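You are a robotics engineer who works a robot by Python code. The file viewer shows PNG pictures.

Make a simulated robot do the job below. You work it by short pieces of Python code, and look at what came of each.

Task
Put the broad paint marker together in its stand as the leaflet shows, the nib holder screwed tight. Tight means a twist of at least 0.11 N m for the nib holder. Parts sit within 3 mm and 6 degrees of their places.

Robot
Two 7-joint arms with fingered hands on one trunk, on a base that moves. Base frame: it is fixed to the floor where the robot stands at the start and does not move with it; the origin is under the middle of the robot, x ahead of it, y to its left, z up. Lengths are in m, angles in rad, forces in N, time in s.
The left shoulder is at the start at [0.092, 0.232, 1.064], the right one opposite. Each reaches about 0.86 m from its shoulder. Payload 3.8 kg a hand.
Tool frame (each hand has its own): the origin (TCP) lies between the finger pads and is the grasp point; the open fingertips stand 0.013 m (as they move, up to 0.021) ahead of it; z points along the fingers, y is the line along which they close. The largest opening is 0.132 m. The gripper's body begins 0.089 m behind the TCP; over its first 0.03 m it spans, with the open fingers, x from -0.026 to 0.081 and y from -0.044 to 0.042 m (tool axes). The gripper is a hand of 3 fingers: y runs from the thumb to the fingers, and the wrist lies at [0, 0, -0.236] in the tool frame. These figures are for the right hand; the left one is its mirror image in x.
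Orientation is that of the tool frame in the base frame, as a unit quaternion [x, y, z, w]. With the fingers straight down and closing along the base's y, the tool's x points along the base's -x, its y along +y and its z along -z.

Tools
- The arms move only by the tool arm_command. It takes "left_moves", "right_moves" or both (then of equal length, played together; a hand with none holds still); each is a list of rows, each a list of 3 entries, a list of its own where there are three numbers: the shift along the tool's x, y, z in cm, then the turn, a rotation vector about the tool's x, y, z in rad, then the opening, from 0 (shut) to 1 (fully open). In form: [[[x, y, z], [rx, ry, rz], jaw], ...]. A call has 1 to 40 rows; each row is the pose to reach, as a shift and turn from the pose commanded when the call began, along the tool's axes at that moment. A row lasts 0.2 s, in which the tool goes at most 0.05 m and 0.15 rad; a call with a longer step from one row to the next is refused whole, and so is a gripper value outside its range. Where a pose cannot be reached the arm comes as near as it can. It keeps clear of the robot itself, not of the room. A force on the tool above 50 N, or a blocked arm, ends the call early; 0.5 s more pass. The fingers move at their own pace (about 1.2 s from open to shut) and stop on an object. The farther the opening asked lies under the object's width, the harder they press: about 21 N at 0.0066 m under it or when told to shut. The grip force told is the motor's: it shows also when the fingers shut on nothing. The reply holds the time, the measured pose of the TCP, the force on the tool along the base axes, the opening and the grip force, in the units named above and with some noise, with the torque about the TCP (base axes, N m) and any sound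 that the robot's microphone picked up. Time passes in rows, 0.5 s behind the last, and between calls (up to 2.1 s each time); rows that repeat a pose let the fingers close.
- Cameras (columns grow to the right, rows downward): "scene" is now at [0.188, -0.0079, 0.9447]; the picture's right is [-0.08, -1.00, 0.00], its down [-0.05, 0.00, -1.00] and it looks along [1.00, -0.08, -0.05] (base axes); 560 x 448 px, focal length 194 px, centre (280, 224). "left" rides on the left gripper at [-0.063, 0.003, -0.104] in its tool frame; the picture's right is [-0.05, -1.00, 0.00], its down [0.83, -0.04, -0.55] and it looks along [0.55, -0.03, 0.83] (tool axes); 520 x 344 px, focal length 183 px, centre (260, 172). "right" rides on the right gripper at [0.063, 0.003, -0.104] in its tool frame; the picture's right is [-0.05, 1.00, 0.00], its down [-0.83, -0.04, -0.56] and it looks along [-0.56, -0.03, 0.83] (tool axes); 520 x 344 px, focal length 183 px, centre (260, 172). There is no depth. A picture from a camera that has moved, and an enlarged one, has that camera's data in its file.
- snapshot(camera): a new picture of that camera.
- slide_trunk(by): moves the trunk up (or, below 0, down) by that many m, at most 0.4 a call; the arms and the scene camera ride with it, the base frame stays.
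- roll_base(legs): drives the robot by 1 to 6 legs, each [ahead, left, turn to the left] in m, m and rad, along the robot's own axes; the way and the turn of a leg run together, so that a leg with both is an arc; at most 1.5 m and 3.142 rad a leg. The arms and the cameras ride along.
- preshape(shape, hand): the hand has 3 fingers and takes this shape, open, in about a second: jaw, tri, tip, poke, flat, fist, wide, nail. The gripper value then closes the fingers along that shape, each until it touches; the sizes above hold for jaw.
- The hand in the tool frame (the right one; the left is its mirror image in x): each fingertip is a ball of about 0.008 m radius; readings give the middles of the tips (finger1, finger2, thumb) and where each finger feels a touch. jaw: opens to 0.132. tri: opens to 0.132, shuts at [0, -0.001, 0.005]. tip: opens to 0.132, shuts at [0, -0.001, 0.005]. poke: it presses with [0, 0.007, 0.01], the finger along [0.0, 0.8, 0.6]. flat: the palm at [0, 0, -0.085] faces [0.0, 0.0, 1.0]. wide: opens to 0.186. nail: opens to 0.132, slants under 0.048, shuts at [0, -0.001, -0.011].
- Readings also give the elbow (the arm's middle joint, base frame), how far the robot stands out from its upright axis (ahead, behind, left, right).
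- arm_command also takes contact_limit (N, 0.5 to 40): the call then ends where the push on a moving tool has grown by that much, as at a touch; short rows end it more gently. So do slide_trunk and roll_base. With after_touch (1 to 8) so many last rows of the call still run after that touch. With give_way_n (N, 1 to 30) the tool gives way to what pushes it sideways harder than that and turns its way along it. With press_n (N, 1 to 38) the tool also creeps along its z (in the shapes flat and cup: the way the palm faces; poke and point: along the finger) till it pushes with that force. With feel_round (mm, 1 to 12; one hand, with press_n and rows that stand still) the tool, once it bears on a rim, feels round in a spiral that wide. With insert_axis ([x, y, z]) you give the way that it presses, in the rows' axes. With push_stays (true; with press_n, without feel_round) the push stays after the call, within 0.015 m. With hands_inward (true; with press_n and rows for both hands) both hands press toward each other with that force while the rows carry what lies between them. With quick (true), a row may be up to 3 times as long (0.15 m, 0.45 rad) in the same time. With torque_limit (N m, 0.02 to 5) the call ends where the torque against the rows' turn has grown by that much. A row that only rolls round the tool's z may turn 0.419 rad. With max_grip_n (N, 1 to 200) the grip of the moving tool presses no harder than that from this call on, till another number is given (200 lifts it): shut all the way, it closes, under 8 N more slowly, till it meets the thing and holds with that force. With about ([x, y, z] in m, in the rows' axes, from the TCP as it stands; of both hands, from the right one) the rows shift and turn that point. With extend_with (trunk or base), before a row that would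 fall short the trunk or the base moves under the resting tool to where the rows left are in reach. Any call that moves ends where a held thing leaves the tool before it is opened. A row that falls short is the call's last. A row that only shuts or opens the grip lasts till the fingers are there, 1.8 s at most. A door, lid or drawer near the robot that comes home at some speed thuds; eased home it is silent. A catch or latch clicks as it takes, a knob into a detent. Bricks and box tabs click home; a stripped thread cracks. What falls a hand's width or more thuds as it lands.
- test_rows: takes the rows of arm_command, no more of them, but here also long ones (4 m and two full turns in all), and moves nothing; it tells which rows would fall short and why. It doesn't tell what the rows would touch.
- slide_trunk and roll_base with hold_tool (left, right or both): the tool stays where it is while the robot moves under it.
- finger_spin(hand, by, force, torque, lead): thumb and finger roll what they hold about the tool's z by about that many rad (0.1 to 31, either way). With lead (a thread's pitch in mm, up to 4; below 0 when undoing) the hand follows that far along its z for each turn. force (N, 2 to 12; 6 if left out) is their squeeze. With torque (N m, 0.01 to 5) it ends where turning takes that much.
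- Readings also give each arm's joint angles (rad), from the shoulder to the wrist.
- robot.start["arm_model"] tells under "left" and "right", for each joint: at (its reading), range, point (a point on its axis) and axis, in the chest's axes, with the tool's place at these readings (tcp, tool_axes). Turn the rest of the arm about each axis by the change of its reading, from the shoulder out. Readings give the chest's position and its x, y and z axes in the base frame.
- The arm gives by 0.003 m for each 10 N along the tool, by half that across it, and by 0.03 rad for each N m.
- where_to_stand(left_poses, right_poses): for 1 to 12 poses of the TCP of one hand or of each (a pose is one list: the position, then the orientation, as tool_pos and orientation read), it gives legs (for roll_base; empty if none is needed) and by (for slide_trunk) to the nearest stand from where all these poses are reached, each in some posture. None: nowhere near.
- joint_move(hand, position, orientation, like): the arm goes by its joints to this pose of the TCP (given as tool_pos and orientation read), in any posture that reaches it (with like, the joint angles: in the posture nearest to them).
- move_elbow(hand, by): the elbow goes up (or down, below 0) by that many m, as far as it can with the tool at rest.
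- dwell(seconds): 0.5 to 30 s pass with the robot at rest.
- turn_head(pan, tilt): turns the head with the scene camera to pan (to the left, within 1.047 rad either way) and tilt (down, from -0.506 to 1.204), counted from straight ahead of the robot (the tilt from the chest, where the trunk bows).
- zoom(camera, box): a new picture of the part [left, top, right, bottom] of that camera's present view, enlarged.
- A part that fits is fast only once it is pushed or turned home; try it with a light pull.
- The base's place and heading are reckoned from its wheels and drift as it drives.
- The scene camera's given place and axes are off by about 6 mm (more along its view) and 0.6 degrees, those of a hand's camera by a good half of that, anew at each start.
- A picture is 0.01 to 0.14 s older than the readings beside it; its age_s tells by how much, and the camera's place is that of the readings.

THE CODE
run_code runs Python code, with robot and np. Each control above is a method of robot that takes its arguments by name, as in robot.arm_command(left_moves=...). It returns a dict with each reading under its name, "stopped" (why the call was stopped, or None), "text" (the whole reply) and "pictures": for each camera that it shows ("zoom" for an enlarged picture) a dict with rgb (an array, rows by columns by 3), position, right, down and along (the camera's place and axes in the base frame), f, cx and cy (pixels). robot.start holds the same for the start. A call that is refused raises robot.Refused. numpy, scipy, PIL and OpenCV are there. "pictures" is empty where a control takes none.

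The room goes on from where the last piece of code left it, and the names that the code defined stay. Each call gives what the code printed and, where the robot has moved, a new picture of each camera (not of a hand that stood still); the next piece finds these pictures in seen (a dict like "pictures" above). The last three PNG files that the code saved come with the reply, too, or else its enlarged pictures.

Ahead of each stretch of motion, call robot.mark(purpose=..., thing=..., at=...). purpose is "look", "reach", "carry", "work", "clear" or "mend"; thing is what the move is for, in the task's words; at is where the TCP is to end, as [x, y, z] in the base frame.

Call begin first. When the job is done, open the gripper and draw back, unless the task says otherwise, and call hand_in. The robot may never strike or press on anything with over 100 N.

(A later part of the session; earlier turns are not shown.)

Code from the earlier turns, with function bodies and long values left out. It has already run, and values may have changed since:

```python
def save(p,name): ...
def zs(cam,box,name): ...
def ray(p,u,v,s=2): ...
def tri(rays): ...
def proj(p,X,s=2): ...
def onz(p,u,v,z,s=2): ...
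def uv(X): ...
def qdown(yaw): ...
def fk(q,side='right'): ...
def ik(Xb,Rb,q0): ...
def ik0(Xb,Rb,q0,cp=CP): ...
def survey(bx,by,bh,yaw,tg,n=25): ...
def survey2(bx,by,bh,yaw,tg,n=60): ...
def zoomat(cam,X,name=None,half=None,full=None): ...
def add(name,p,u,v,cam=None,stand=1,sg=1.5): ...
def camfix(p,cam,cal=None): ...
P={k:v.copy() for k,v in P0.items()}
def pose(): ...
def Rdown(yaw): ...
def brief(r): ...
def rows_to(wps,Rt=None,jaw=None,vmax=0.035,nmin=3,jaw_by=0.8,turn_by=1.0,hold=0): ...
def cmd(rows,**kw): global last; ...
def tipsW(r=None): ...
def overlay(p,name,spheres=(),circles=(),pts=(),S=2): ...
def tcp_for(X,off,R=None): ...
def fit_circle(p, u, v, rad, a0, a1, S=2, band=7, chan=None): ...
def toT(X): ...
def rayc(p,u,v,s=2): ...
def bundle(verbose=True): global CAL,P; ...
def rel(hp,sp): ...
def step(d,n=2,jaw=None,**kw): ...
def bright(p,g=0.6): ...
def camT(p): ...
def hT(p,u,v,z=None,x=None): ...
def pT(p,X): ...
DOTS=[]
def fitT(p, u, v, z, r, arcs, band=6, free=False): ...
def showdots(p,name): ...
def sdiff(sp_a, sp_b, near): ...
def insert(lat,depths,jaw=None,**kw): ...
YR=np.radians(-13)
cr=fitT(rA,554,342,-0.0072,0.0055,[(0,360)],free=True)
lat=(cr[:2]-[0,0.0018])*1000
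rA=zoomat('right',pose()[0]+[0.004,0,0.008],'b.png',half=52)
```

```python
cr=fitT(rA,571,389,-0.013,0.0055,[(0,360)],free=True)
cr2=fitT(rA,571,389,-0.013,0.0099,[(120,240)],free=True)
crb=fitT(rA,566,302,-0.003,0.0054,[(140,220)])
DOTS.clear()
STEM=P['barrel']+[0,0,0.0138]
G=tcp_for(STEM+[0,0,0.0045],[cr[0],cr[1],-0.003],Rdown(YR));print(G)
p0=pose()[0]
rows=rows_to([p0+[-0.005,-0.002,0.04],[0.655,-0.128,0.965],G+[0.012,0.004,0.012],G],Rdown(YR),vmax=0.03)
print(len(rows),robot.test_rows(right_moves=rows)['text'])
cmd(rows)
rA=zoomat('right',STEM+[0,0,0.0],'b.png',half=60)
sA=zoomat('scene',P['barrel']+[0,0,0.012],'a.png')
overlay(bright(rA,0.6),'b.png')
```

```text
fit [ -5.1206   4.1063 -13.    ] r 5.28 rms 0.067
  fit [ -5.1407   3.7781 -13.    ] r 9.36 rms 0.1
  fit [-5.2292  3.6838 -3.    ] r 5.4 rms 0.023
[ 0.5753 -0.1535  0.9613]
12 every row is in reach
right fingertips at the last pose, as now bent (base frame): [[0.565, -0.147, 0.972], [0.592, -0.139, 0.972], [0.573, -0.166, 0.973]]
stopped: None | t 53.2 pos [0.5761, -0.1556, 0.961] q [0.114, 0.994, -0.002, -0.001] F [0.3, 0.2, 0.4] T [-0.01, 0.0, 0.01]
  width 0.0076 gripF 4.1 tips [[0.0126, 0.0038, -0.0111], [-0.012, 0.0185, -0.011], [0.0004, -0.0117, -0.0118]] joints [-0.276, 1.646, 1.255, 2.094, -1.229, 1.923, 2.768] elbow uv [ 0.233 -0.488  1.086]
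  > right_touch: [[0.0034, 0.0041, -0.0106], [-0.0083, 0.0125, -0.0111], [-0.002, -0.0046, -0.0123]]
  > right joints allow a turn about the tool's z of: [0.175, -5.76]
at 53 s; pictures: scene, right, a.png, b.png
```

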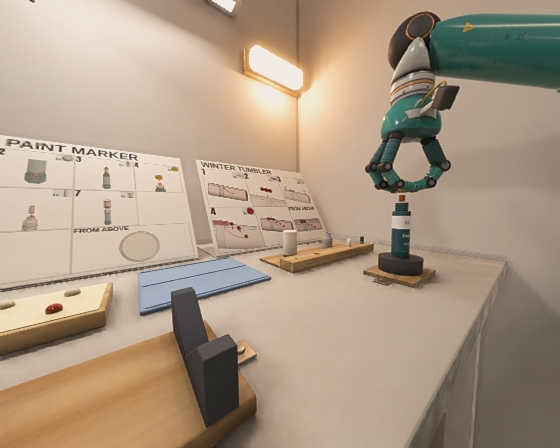

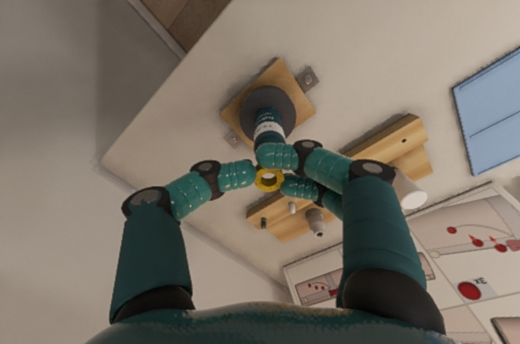

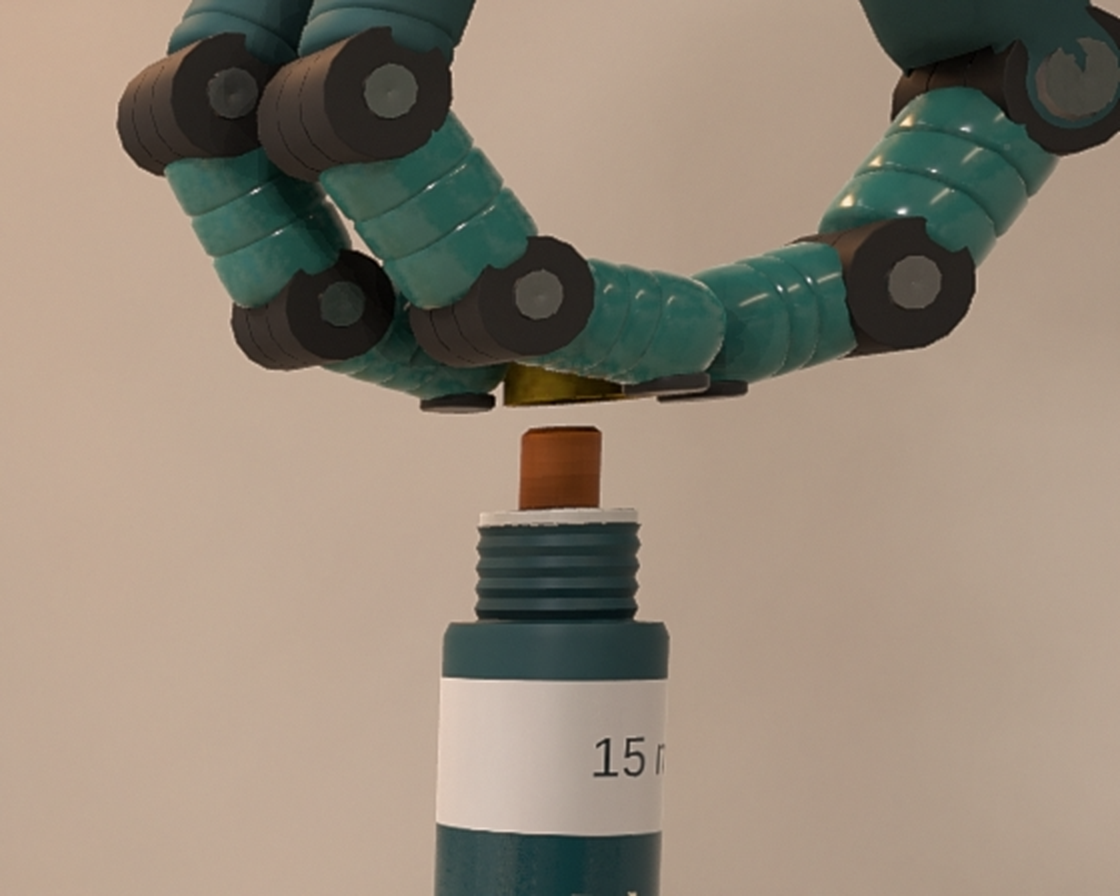

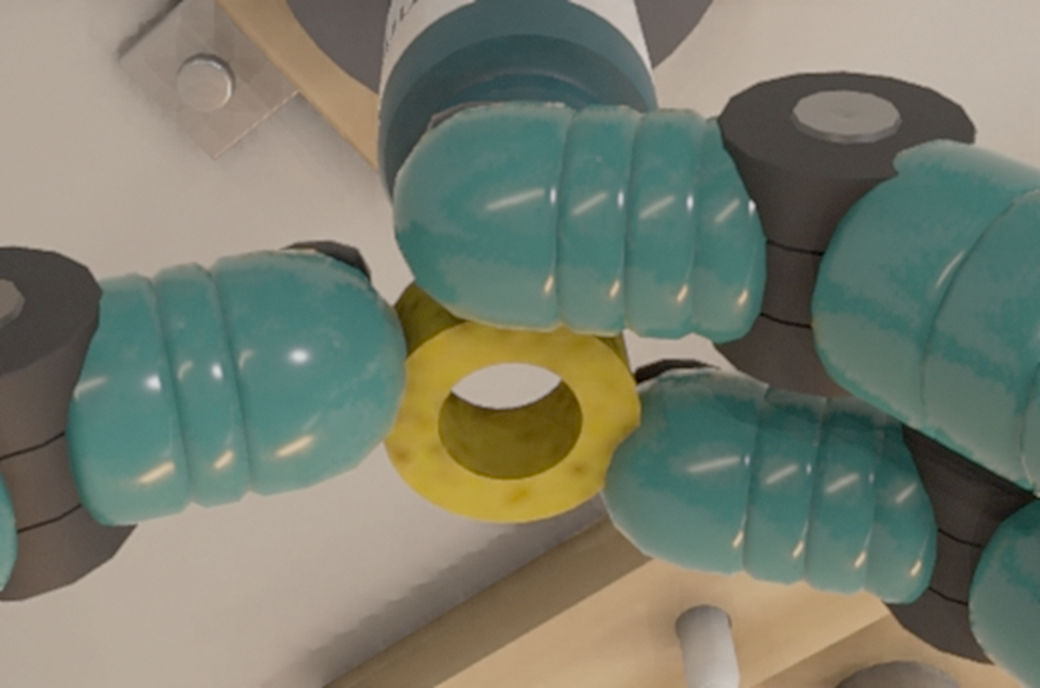

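```python
sd_,up_,sv=sdiff((581.5,403),(562,427),P['barrel'])
sdiff((581.5,403),(554,679),P['barrel'])
cr=fitT(rA,510,420,-0.013,0.0053,[(0,360)],free=True)
crb=fitT(rA,506,346,-0.003,0.0053,[(140,220)])
cl=fitT(rA,514,120,-0.003+0.0394,0.01415,[(-80,-30),(30,80)])
cl2=fitT(rA,514,120,-0.003+0.0394,0.01415,[(-80,-30),(30,80)],free=True)
print((cl-crb)*1000)
dy=(cl-crb)[1]*1000;print('dx from scene',(sd_-sv[1]*dy)/sv[0])
showdots(rA,'b.png')
```

```text
scene: side -2.27 up -3.32  side dir in tool [ 0.534 -0.845  0.004]
  scene: side -2.11 up -39.81  side dir in tool [ 0.534 -0.845  0.004]
  fit [ -5.0429   3.9399 -13.    ] r 5.35 rms 0.05
  fit [-5.6579  3.6633 -3.    ] r 5.3 rms 0.026
  fit [-5.1458  6.4549 36.4   ] r 14.15 rms 0.15
  fit [-4.8051  6.4294 36.4   ] r 13.92 rms 0.156
[ 0.5121  2.7917 39.4   ]
dx from scene 0.15878802291518018
at 53 s; pictures: b.png
```

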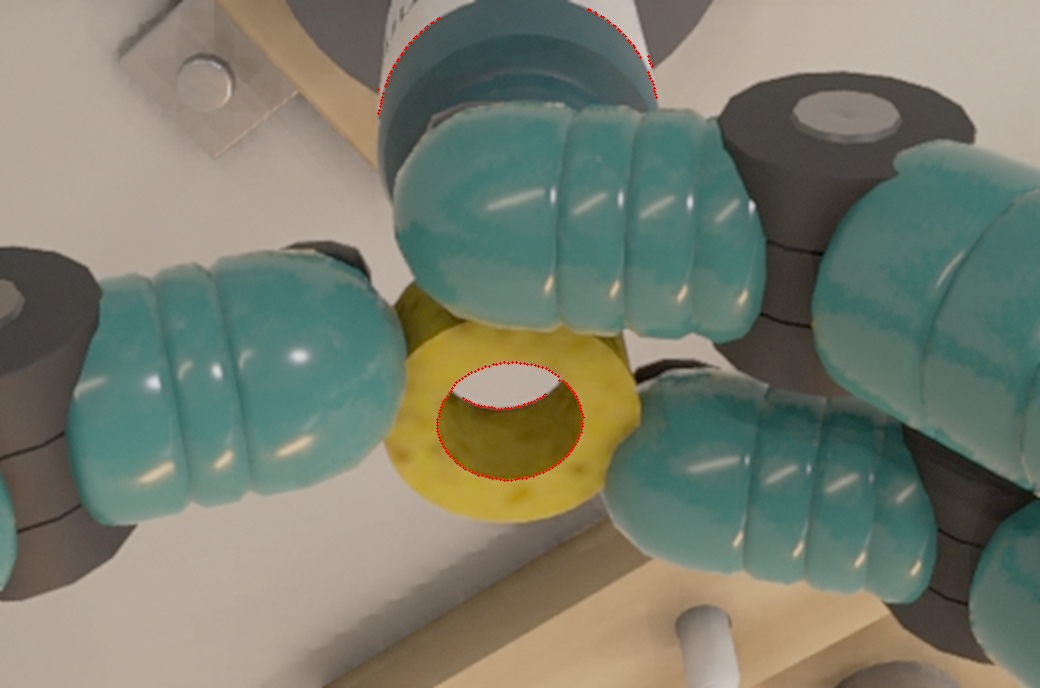

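```python
step([0.3,2.8,2.2],n=2)
rA=zoomat('right',STEM+[0,0,0.0],'b.png',half=60)
sA=zoomat('scene',P['barrel']+[0,0,0.012],'a.png')
overlay(bright(rA,0.6),'b.png')
```

```text
stopped: None | t 54.1 pos [0.576, -0.1505, 0.959] q [0.114, 0.994, -0.002, -0.001] F [0.6, 0.1, -1.1] T [0.03, 0.0, 0.03]
  width 0.0076 gripF 3.8 tips [[0.0126, 0.0038, -0.0111], [-0.012, 0.0185, -0.011], [0.0004, -0.0117, -0.0118]] joints [-0.278, 1.656, 1.246, 2.096, -1.227, 1.911, 2.777] elbow uv [ 0.231 -0.487  1.089]
  > right_touch: [[0.0042, 0.0041, -0.011], [-0.0079, 0.0126, -0.011], [-0.0019, -0.0051, -0.0128]]
  > right joints allow a turn about the tool's z of: [0.175, -5.76]
at 54 s; pictures: scene, right, a.png, b.png
```

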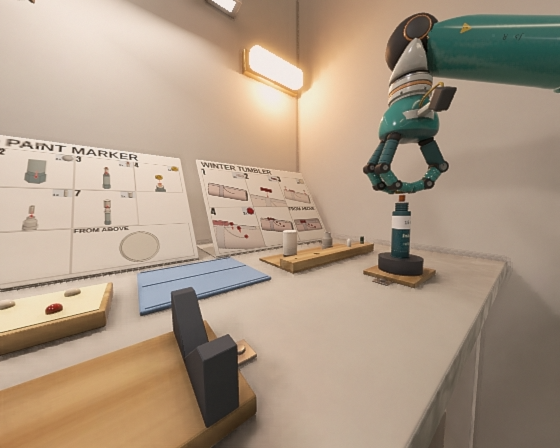

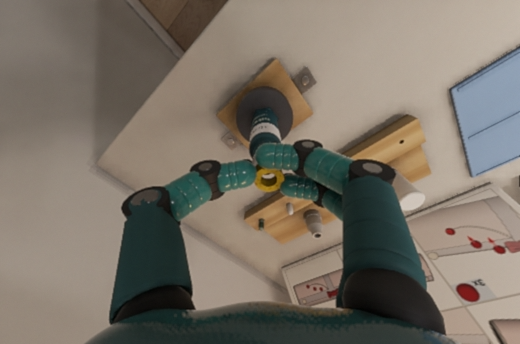

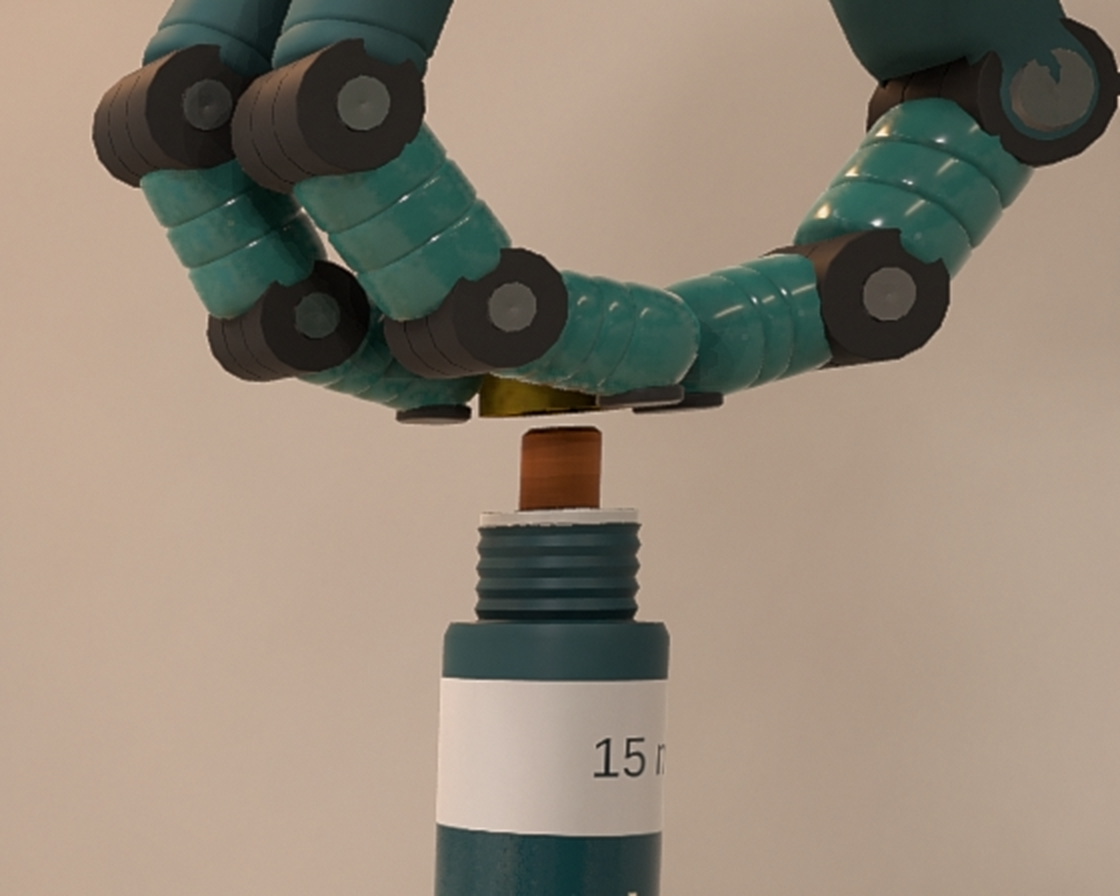

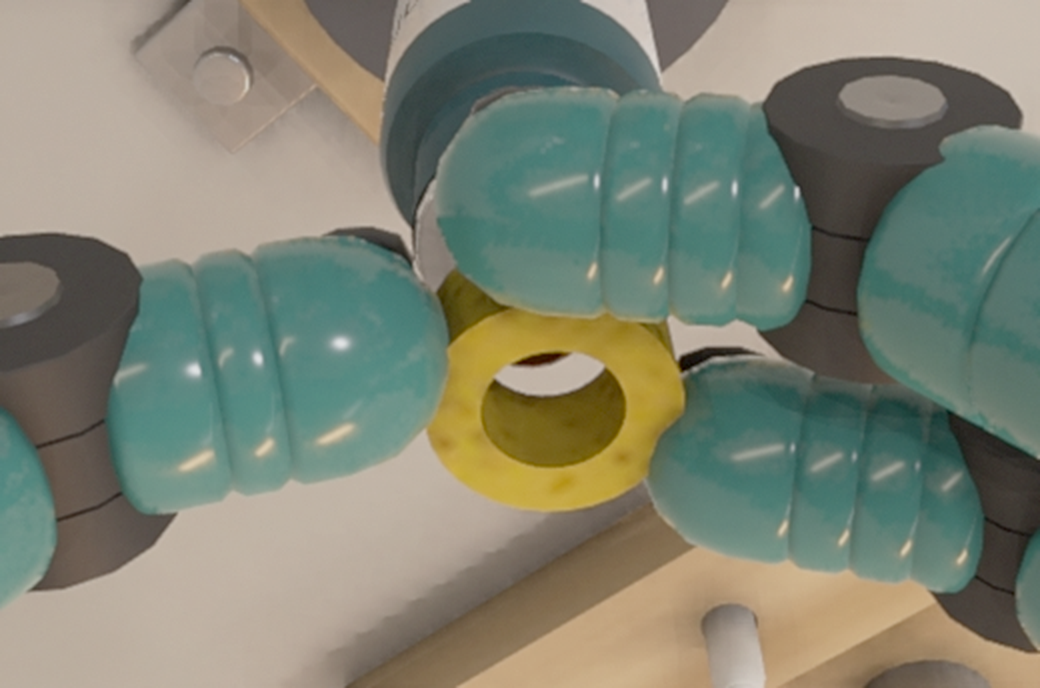

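```python
sd_,up_,sv=sdiff((556.5,413),(562,427),P['barrel'])
crb=fitT(rA,549,333,-0.003,0.0053,[(140,220)])
cl=fitT(rA,522,118,-0.003+0.0381,0.0140,[(-80,-30),(30,65)])
cs=fitT(rA,530,309,-0.003+0.0030,0.005,[(150,205)])
cf=fitT(rA,522,232,-0.003+0.0142,0.010,[(-110,-75)])
dy=(cl-crb)[1]*1000;print((cl-crb)*1000,(cs-crb)*1000,'dx from scene',(sd_-sv[1]*dy)/sv[0])
showdots(rA,'b.png')
```

```text
scene: side 0.74 up -2.05  side dir in tool [ 0.534 -0.845  0.004]
  fit [-5.6602  3.6503 -3.    ] r 5.3 rms 0.026
  fit [-5.5048  2.6311 35.1   ] r 14.0 rms 0.099
  fit [-5.0906  2.3336  0.    ] r 5.0 rms 0.078
  fit [-4.8752  2.3829 11.2   ] r 10.0 rms 0.185
[ 0.1554 -1.0192 38.1   ] [ 0.5696 -1.3167  3.    ] dx from scene -0.22809359035161847
at 54 s; pictures: b.png
```

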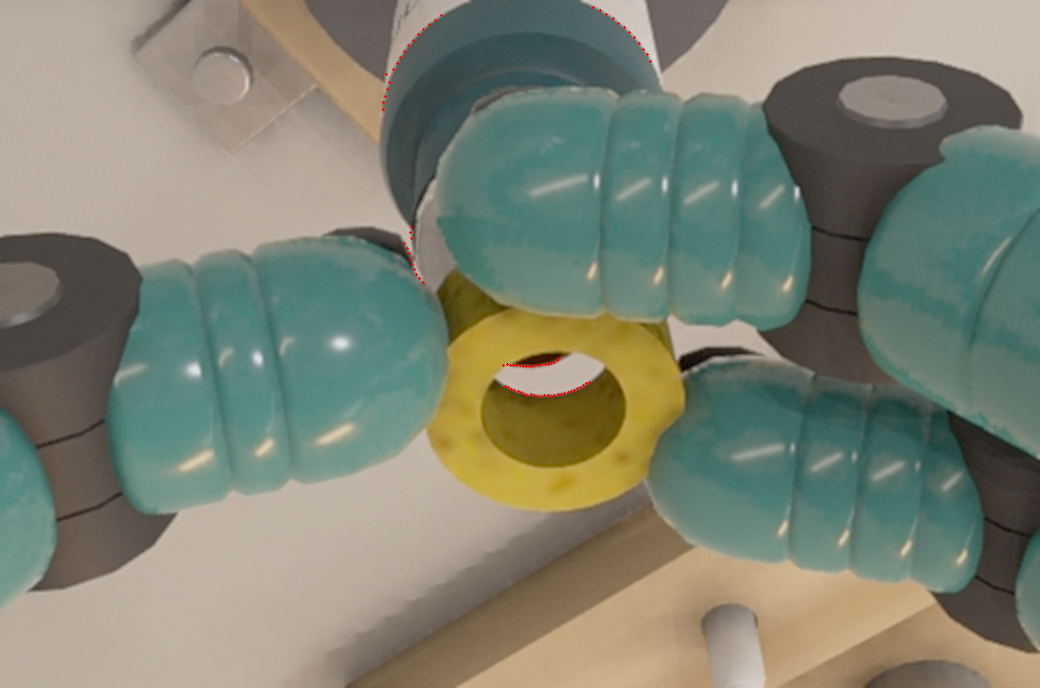

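```python
robot.mark(purpose='work',thing='yellow sponge ring of the paint marker',at=[0.576,-0.152,0.945])
insert([0.1,-1.0],[0.4,1.2,2.5,4,5.5],contact_limit=1.5)
rA=zoomat('right',STEM+[0,0,0.0],'b.png',half=60)
sA=zoomat('scene',P['barrel']+[0,0,0.012],'a.png')
overlay(bright(rA,0.6),'b.png')
```

```text
stopped: None | t 55.3 pos [0.5763, -0.1523, 0.953] q [0.114, 0.994, -0.002, -0.001] F [-0.2, 0.1, -0.3] T [0.0, 0.02, 0.03]
  width 0.0076 gripF 3.9 tips [[0.0126, 0.0038, -0.0111], [-0.012, 0.0185, -0.011], [0.0004, -0.0117, -0.0118]] joints [-0.281, 1.648, 1.234, 2.107, -1.237, 1.899, 2.773] elbow uv [ 0.23  -0.488  1.088]
  > right_touch: [[0.0042, 0.0039, -0.0115], [-0.009, 0.013, -0.0118], [-0.0018, -0.0053, -0.0125]]
  > right joints allow a turn about the tool's z of: [0.175, -5.76]
at 55 s; pictures: scene, right, a.png, b.png
```

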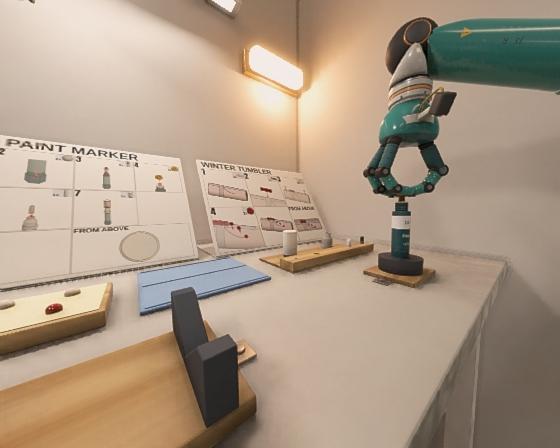

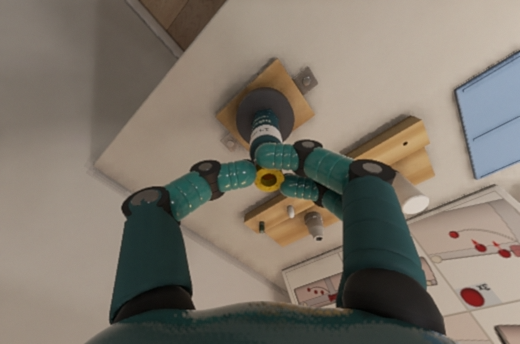

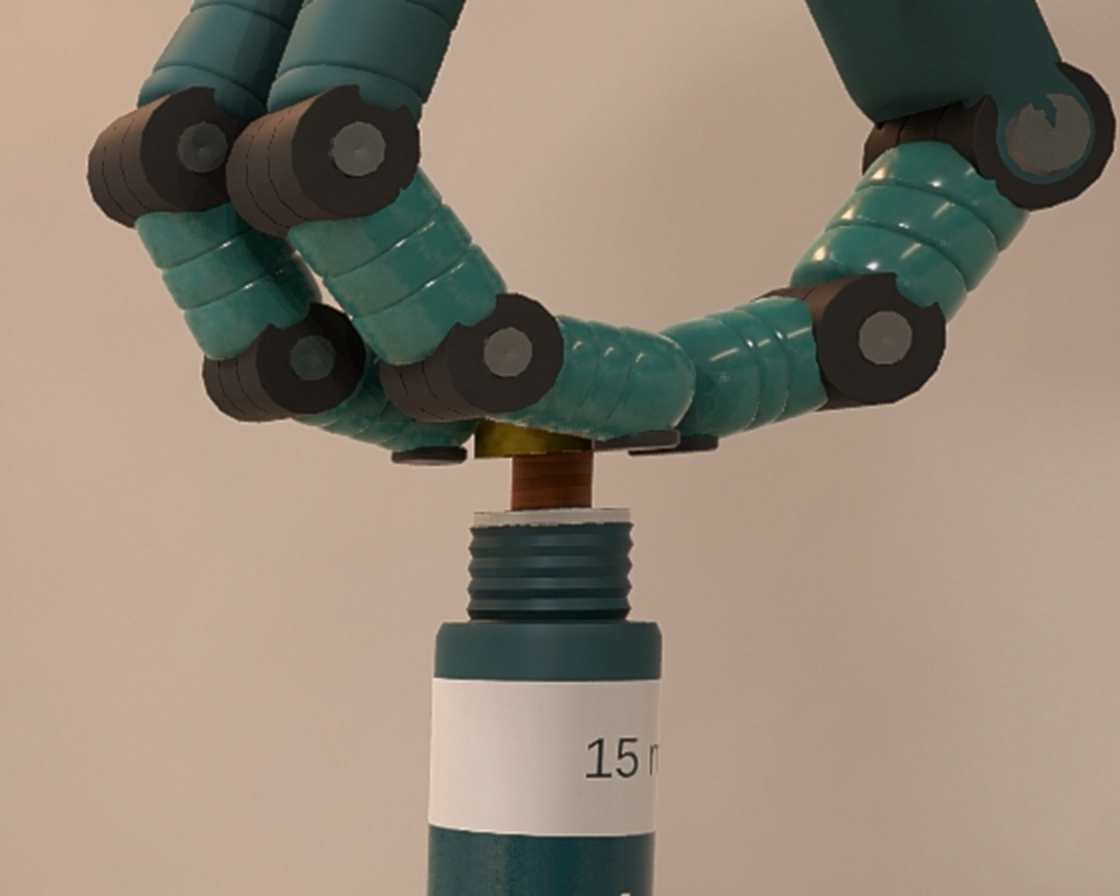

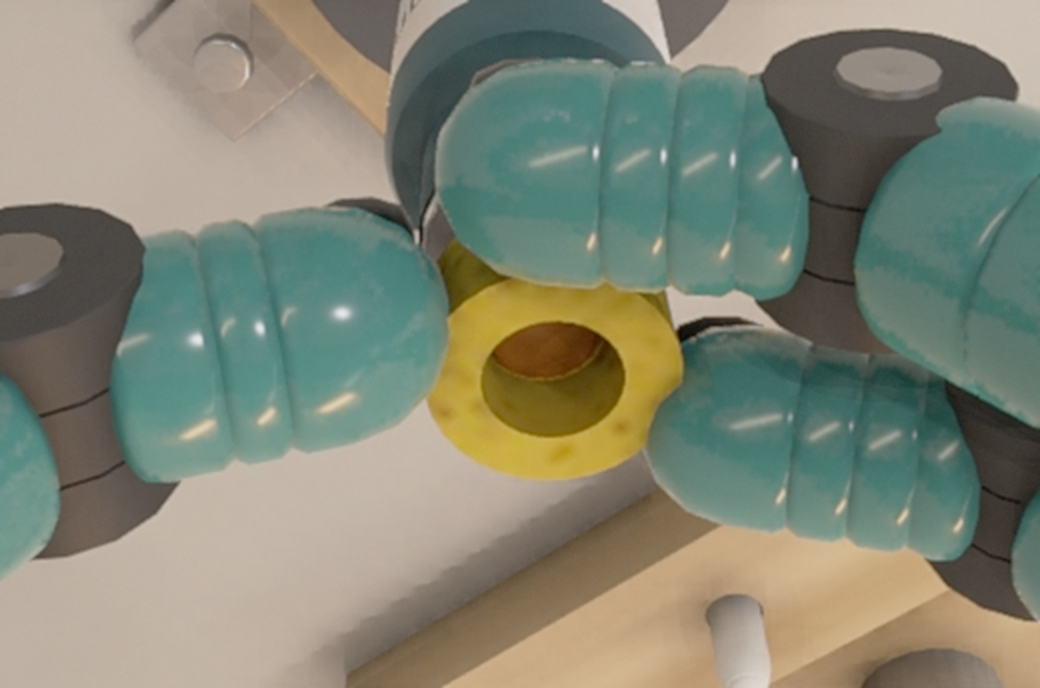

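```python
insert([0.3,-0.5],[2.5,5,7,8.2,9.2],contact_limit=3)
rA=zoomat('right',STEM+[0,0,0.0],'b.png',half=60)
sA=zoomat('scene',P['barrel']+[0,0,0.012],'a.png')
overlay(bright(rA,0.6),'b.png')
```

```text
stopped: None | t 56.5 pos [0.5749, -0.1538, 0.9441] q [0.114, 0.994, -0.002, -0.001] F [-0.4, -0.3, 1.6] T [0.01, -0.01, -0.03]
  width 0.0077 gripF 3.3 tips [[0.0126, 0.0038, -0.0111], [-0.012, 0.0185, -0.011], [0.0004, -0.0117, -0.0118]] joints [-0.288, 1.635, 1.216, 2.121, -1.255, 1.88, 2.768] elbow uv [ 0.225 -0.485  1.083]
  > right_touch: [[0.0041, 0.0039, -0.0112], [-0.0085, 0.0129, -0.0096], [-0.0018, -0.0049, -0.0114]]
  > right joints allow a turn about the tool's z of: [0.175, -5.76]
at 57 s; pictures: scene, right, a.png, b.png
```

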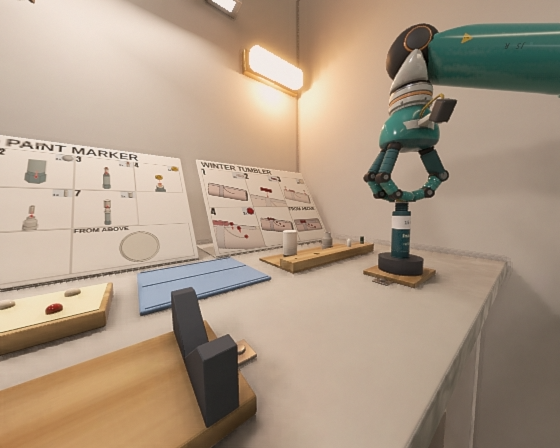

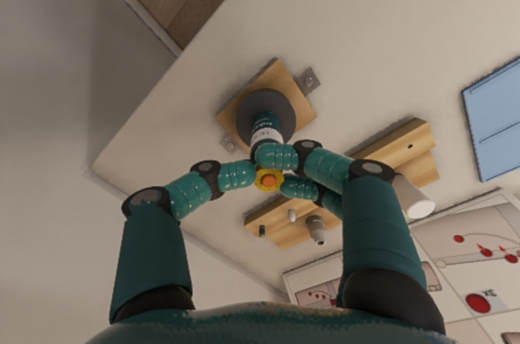

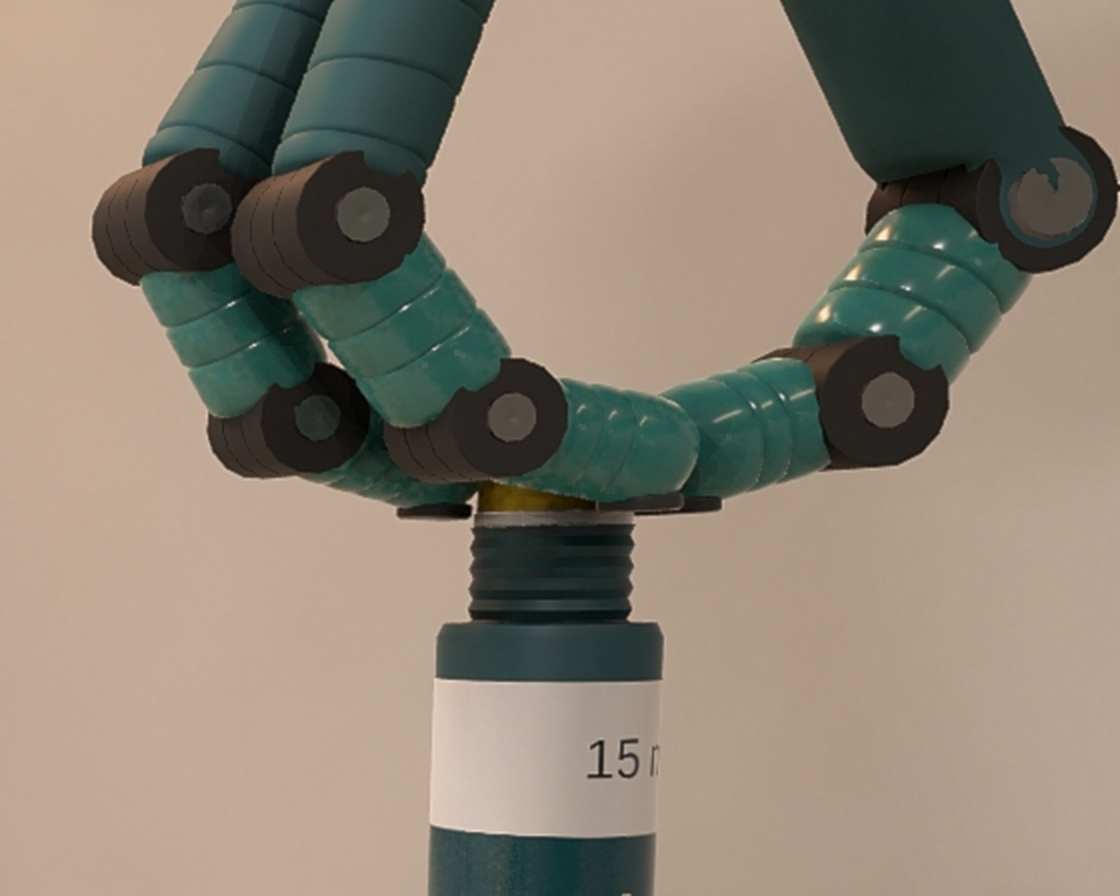

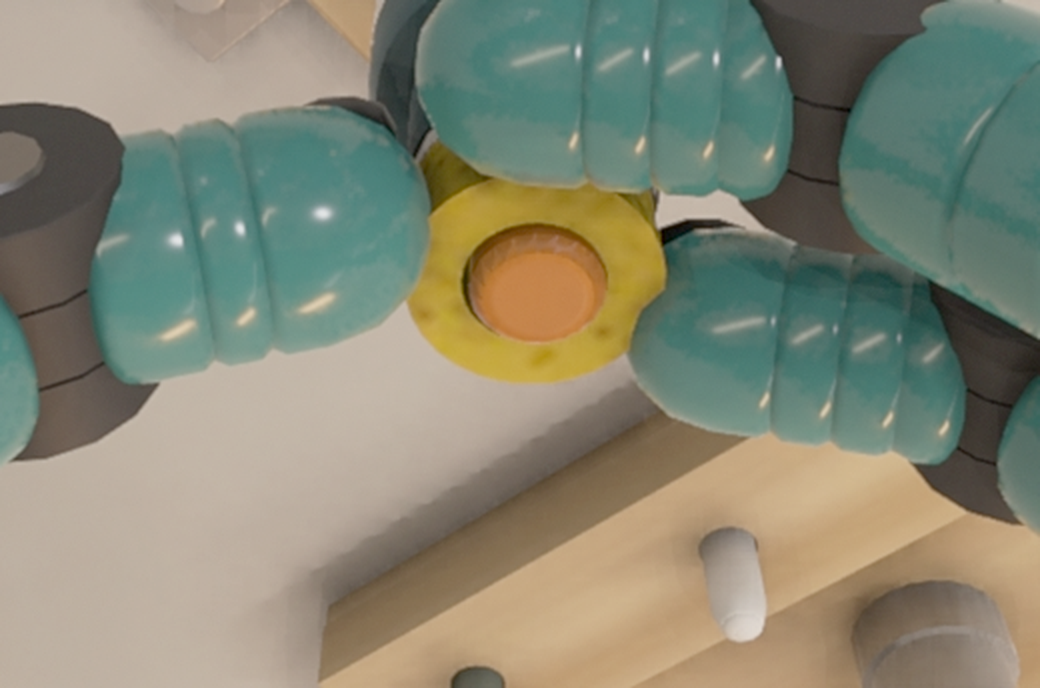

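```python
robot.mark(purpose='clear',thing='yellow sponge ring of the paint marker',at=[0.575,-0.154,0.968])
cmd([[[0,0,0.0],[0,0,0],0.038/0.132]])
YH=np.radians(23)
G=tcp_for(P['holder'],[0,0.0014,0],Rdown(YH));G[2]=0.8385
robot.mark(purpose='reach',thing='nib holder of the paint marker',at=[float(x) for x in G])
p0=pose()[0]
rows=rows_to([p0+[0.001,0,0.022],p0+[0.04,0.01,0.03],[0.745,-0.122,0.935],G+[-0.002,-0.0005,0.05],G],Rdown(YH),jaw=0.04/0.132,vmax=0.03,turn_by=0.75)
print(len(rows),robot.test_rows(right_moves=rows)['text'])
rA=zoomat('right',STEM+[0,0,0.0],'b.png',half=60)
sA=zoomat('scene',P['barrel']+[0,0,0.012],'a.png')
```

```text
stopped: None | t 58.2 pos [0.5748, -0.1538, 0.9438] q [0.114, 0.994, -0.002, -0.001] F [-0.5, 0.2, -0.2] T [0.03, 0.01, 0.0]
  width 0.038 gripF 0.0 tips [[0.0123, 0.0278, -0.0114], [-0.0124, 0.0275, -0.0111], [-0.0004, -0.0279, -0.0114]] joints [-0.288, 1.635, 1.215, 2.121, -1.255, 1.88, 2.77] elbow uv [ 0.225 -0.485  1.083]
  > right_mean force: [-0.12, -0.13, 0.44]
  > right joints allow a turn about the tool's z of: [0.175, -5.76]
16 every row is in reach
right fingertips at the last pose, as now bent (base frame): [[0.765, -0.095, 0.851], [0.787, -0.085, 0.851], [0.798, -0.141, 0.852]]
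at 58 s; pictures: scene, right, b.png, a.png
```

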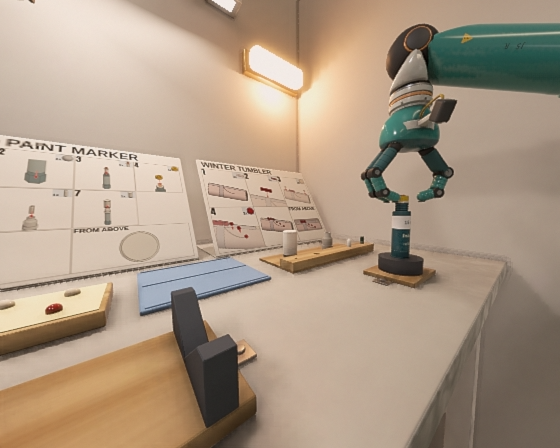

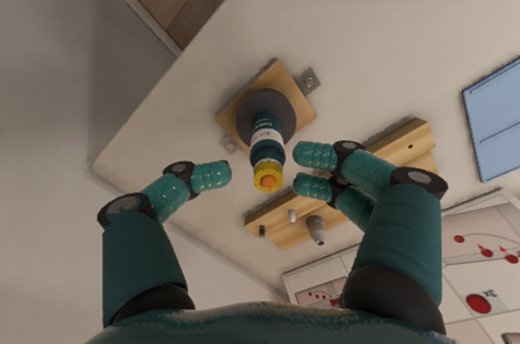

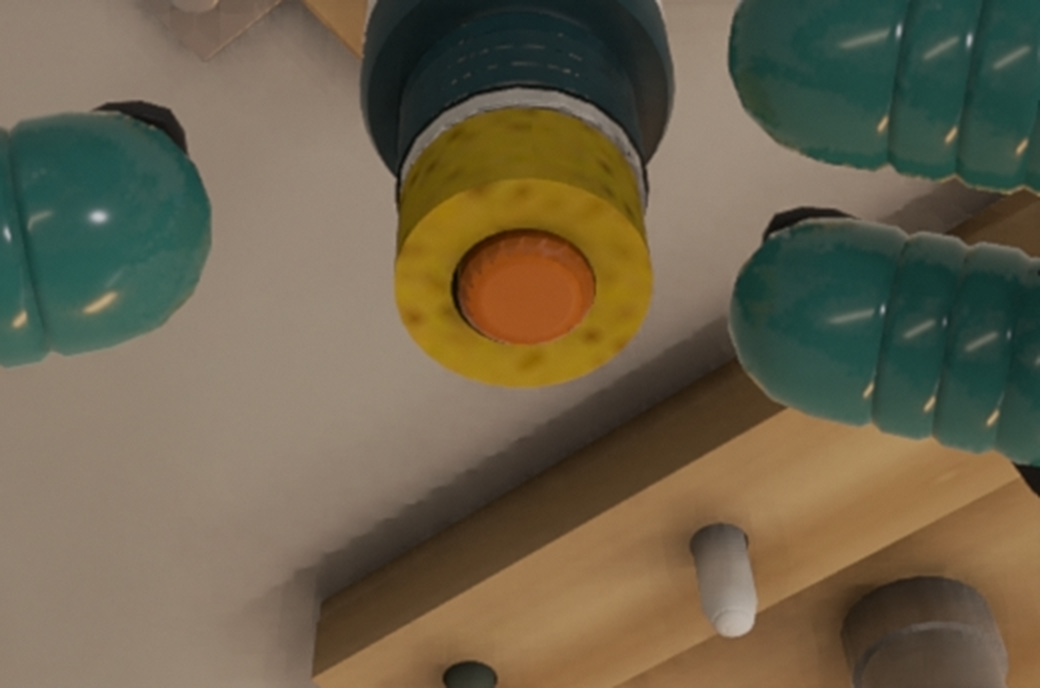

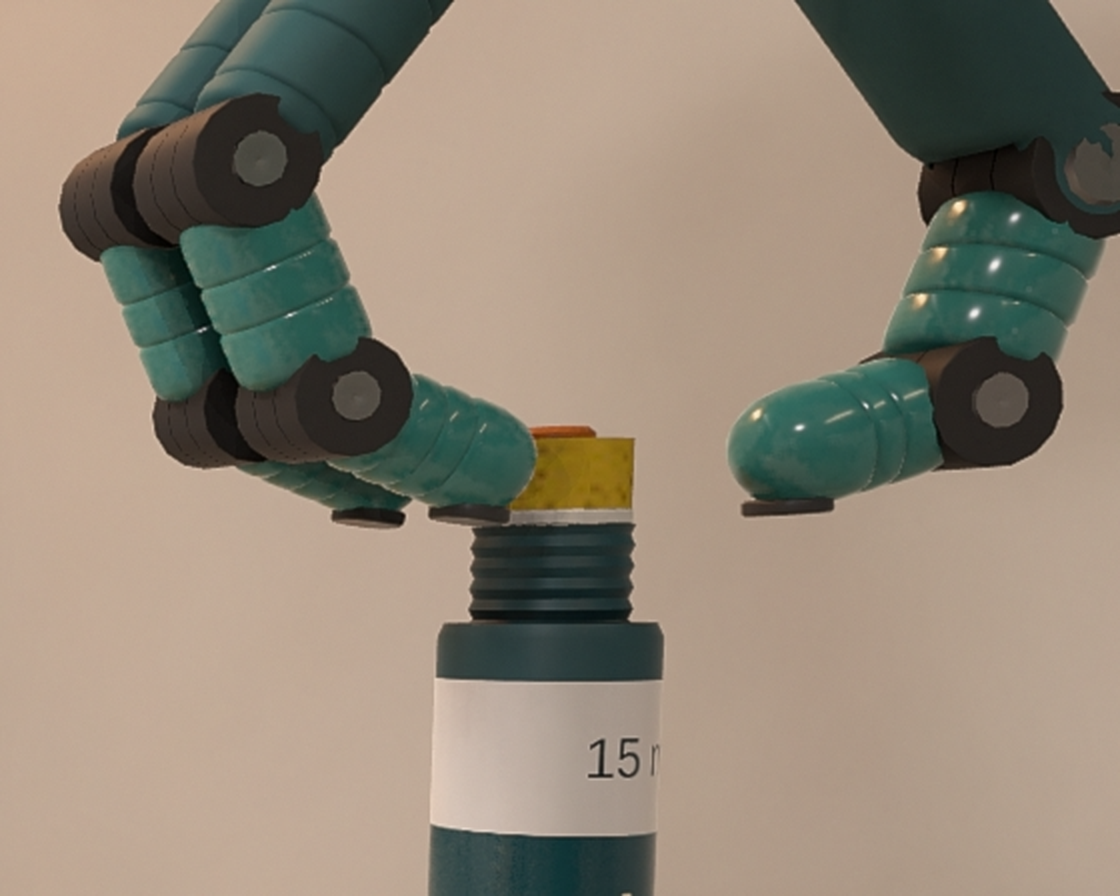

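```python
cmd(rows)
print(toT(P['holder']))
rA=zoomat('right',P['holder']+[0,0,-0.022],'b.png',half=60)
sA=zoomat('scene',P['holder']+[0,0,-0.01],'a.png')
```

```text
stopped: None | t 61.7 pos [0.7883, -0.1137, 0.8397] q [-0.198, 0.98, 0.003, 0.004] F [1.2, 0.2, -0.9] T [-0.02, 0.01, 0.0]
  width 0.039 gripF 0.0 tips [[0.0108, 0.0281, -0.0115], [-0.0124, 0.0275, -0.0111], [0.0, -0.0294, -0.0123]] joints [-0.744, 2.311, 0.934, 1.264, -1.056, 1.255, 1.665] elbow uv [ 0.396 -0.407  1.154]
  > right joints allow a turn about the tool's z of: [1.396, -4.712]
[ 0.0031  0.0001 -0.0322]
at 62 s; pictures: scene, right, b.png, a.png
```

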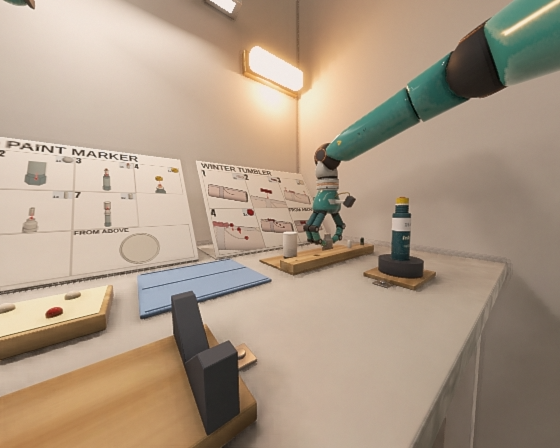

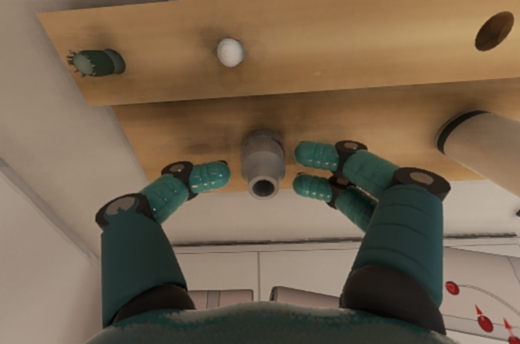

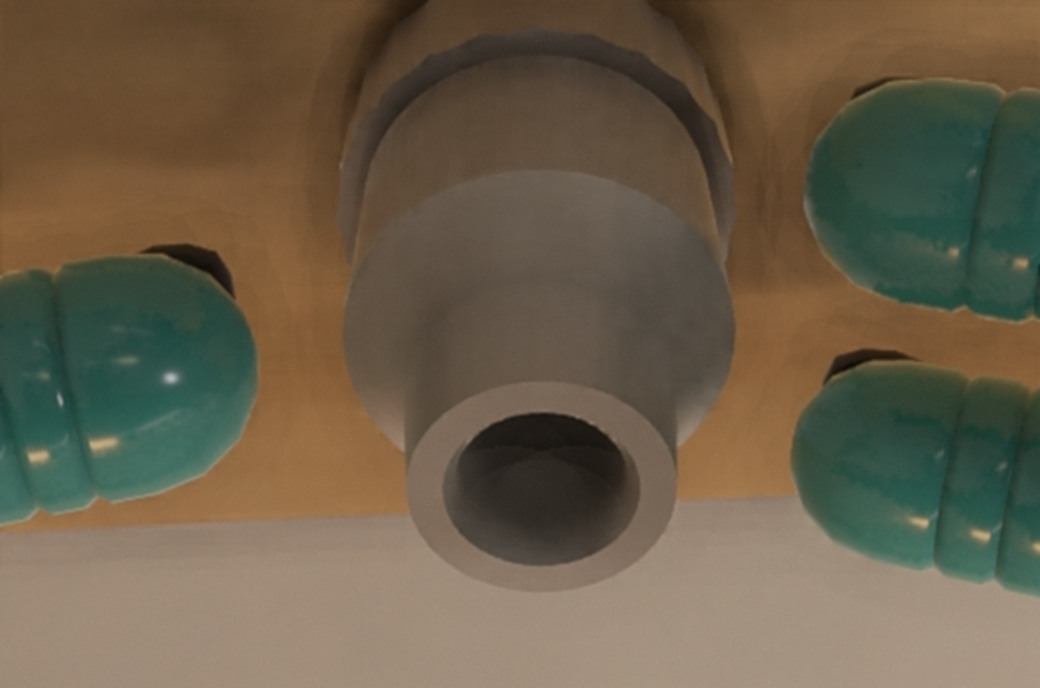

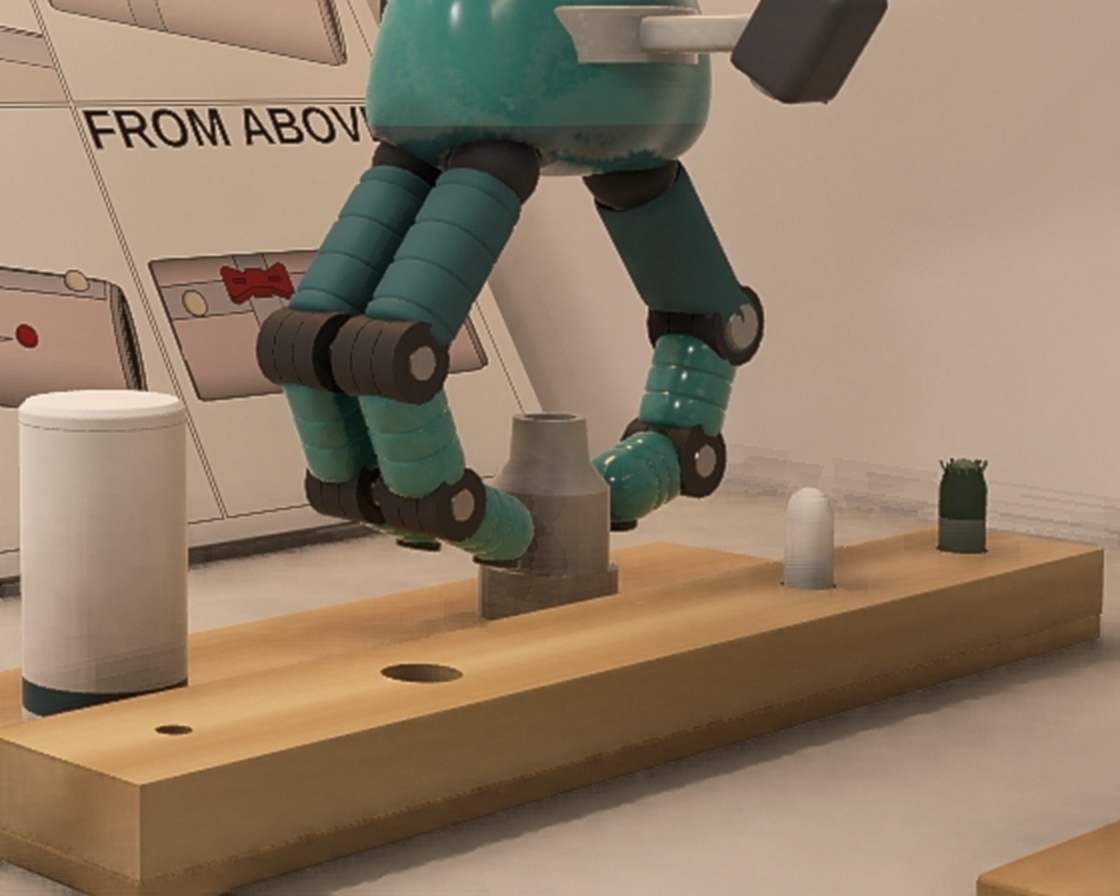

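```python
c1=fitT(rA,541,485,-0.032,0.0082,[(0,360)],free=True)
c1i=fitT(rA,541,485,-0.032,0.006,[(0,360)],free=True)
c2=fitT(rA,540,328,-0.0153,0.0135,[(-130,130)],free=True)
c3=fitT(rA,538,203,0.003,0.0135,[(-65,65)],free=True)
c4=fitT(rA,538,203,0.003,0.0158,[(-95,95)],free=True)
showdots(rA,'b.png')
rN=zoomat('right',P['nib'],'c.png',half=44)
print(pose()[1].apply([0,0,1]))
```

```text
fit [  3.6435   0.6783 -32.    ] r 8.17 rms 0.06
  fit [  3.5769   0.6705 -32.    ] r 5.91 rms 0.108
  fit [  4.0417   0.7098 -15.3   ] r 13.74 rms 0.288
  fit [3.9761 0.5629 3.    ] r 13.15 rms 0.42
  fit [5.6175 0.6559 3.    ] r 15.4 rms 0.267
[ 0.0067  0.0075 -0.9999]
at 62 s; pictures: b.png, c.png
```

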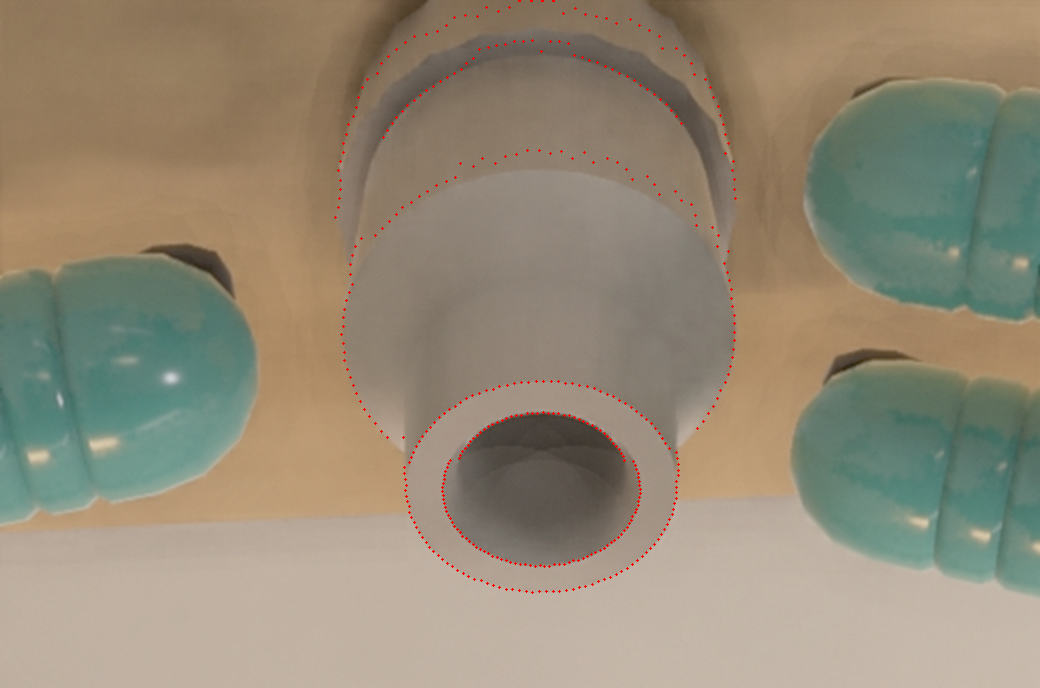

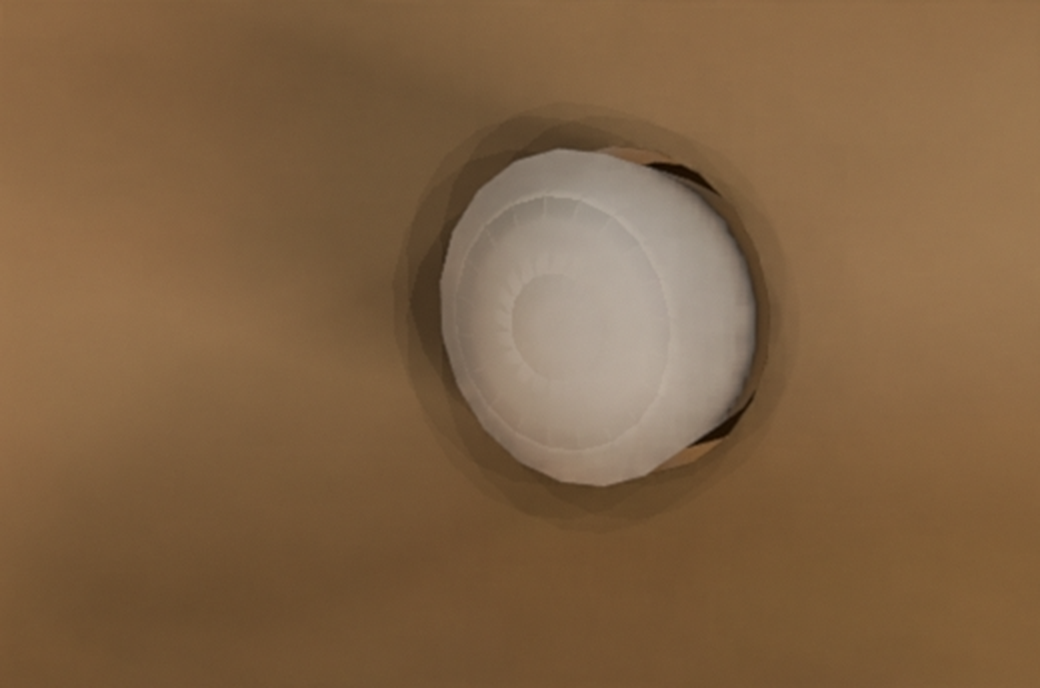

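```python
add('nib',rN,555,326,sg=8)
step([3.5,-0.6,3.0],n=2)
rA=zoomat('right',P['holder']+[0,0,-0.018],'b.png',half=60)
c1=fitT(rA,*pT(rA,[0,0.0013,-0.035])[0],-0.035,0.0082,[(0,360)],band=14,free=True)
showdots(rA,'b.png')
```

```text
stopped: None | t 62.4 pos [0.7847, -0.1161, 0.8366] q [-0.198, 0.98, 0.002, 0.004] F [0.2, -0.1, 0.2] T [0.01, -0.01, 0.02]
  width 0.039 gripF 0.0 tips [[0.0108, 0.0281, -0.0115], [-0.0124, 0.0275, -0.0111], [0.0, -0.0294, -0.0123]] joints [-0.74, 2.297, 0.929, 1.288, -1.065, 1.244, 1.674] elbow uv [ 0.392 -0.411  1.153]
  > right joints allow a turn about the tool's z of: [1.396, -4.712]
  fit [ -0.9472   0.9587 -35.    ] r 8.22 rms 0.107
at 62 s; pictures: scene, right, b.png
```

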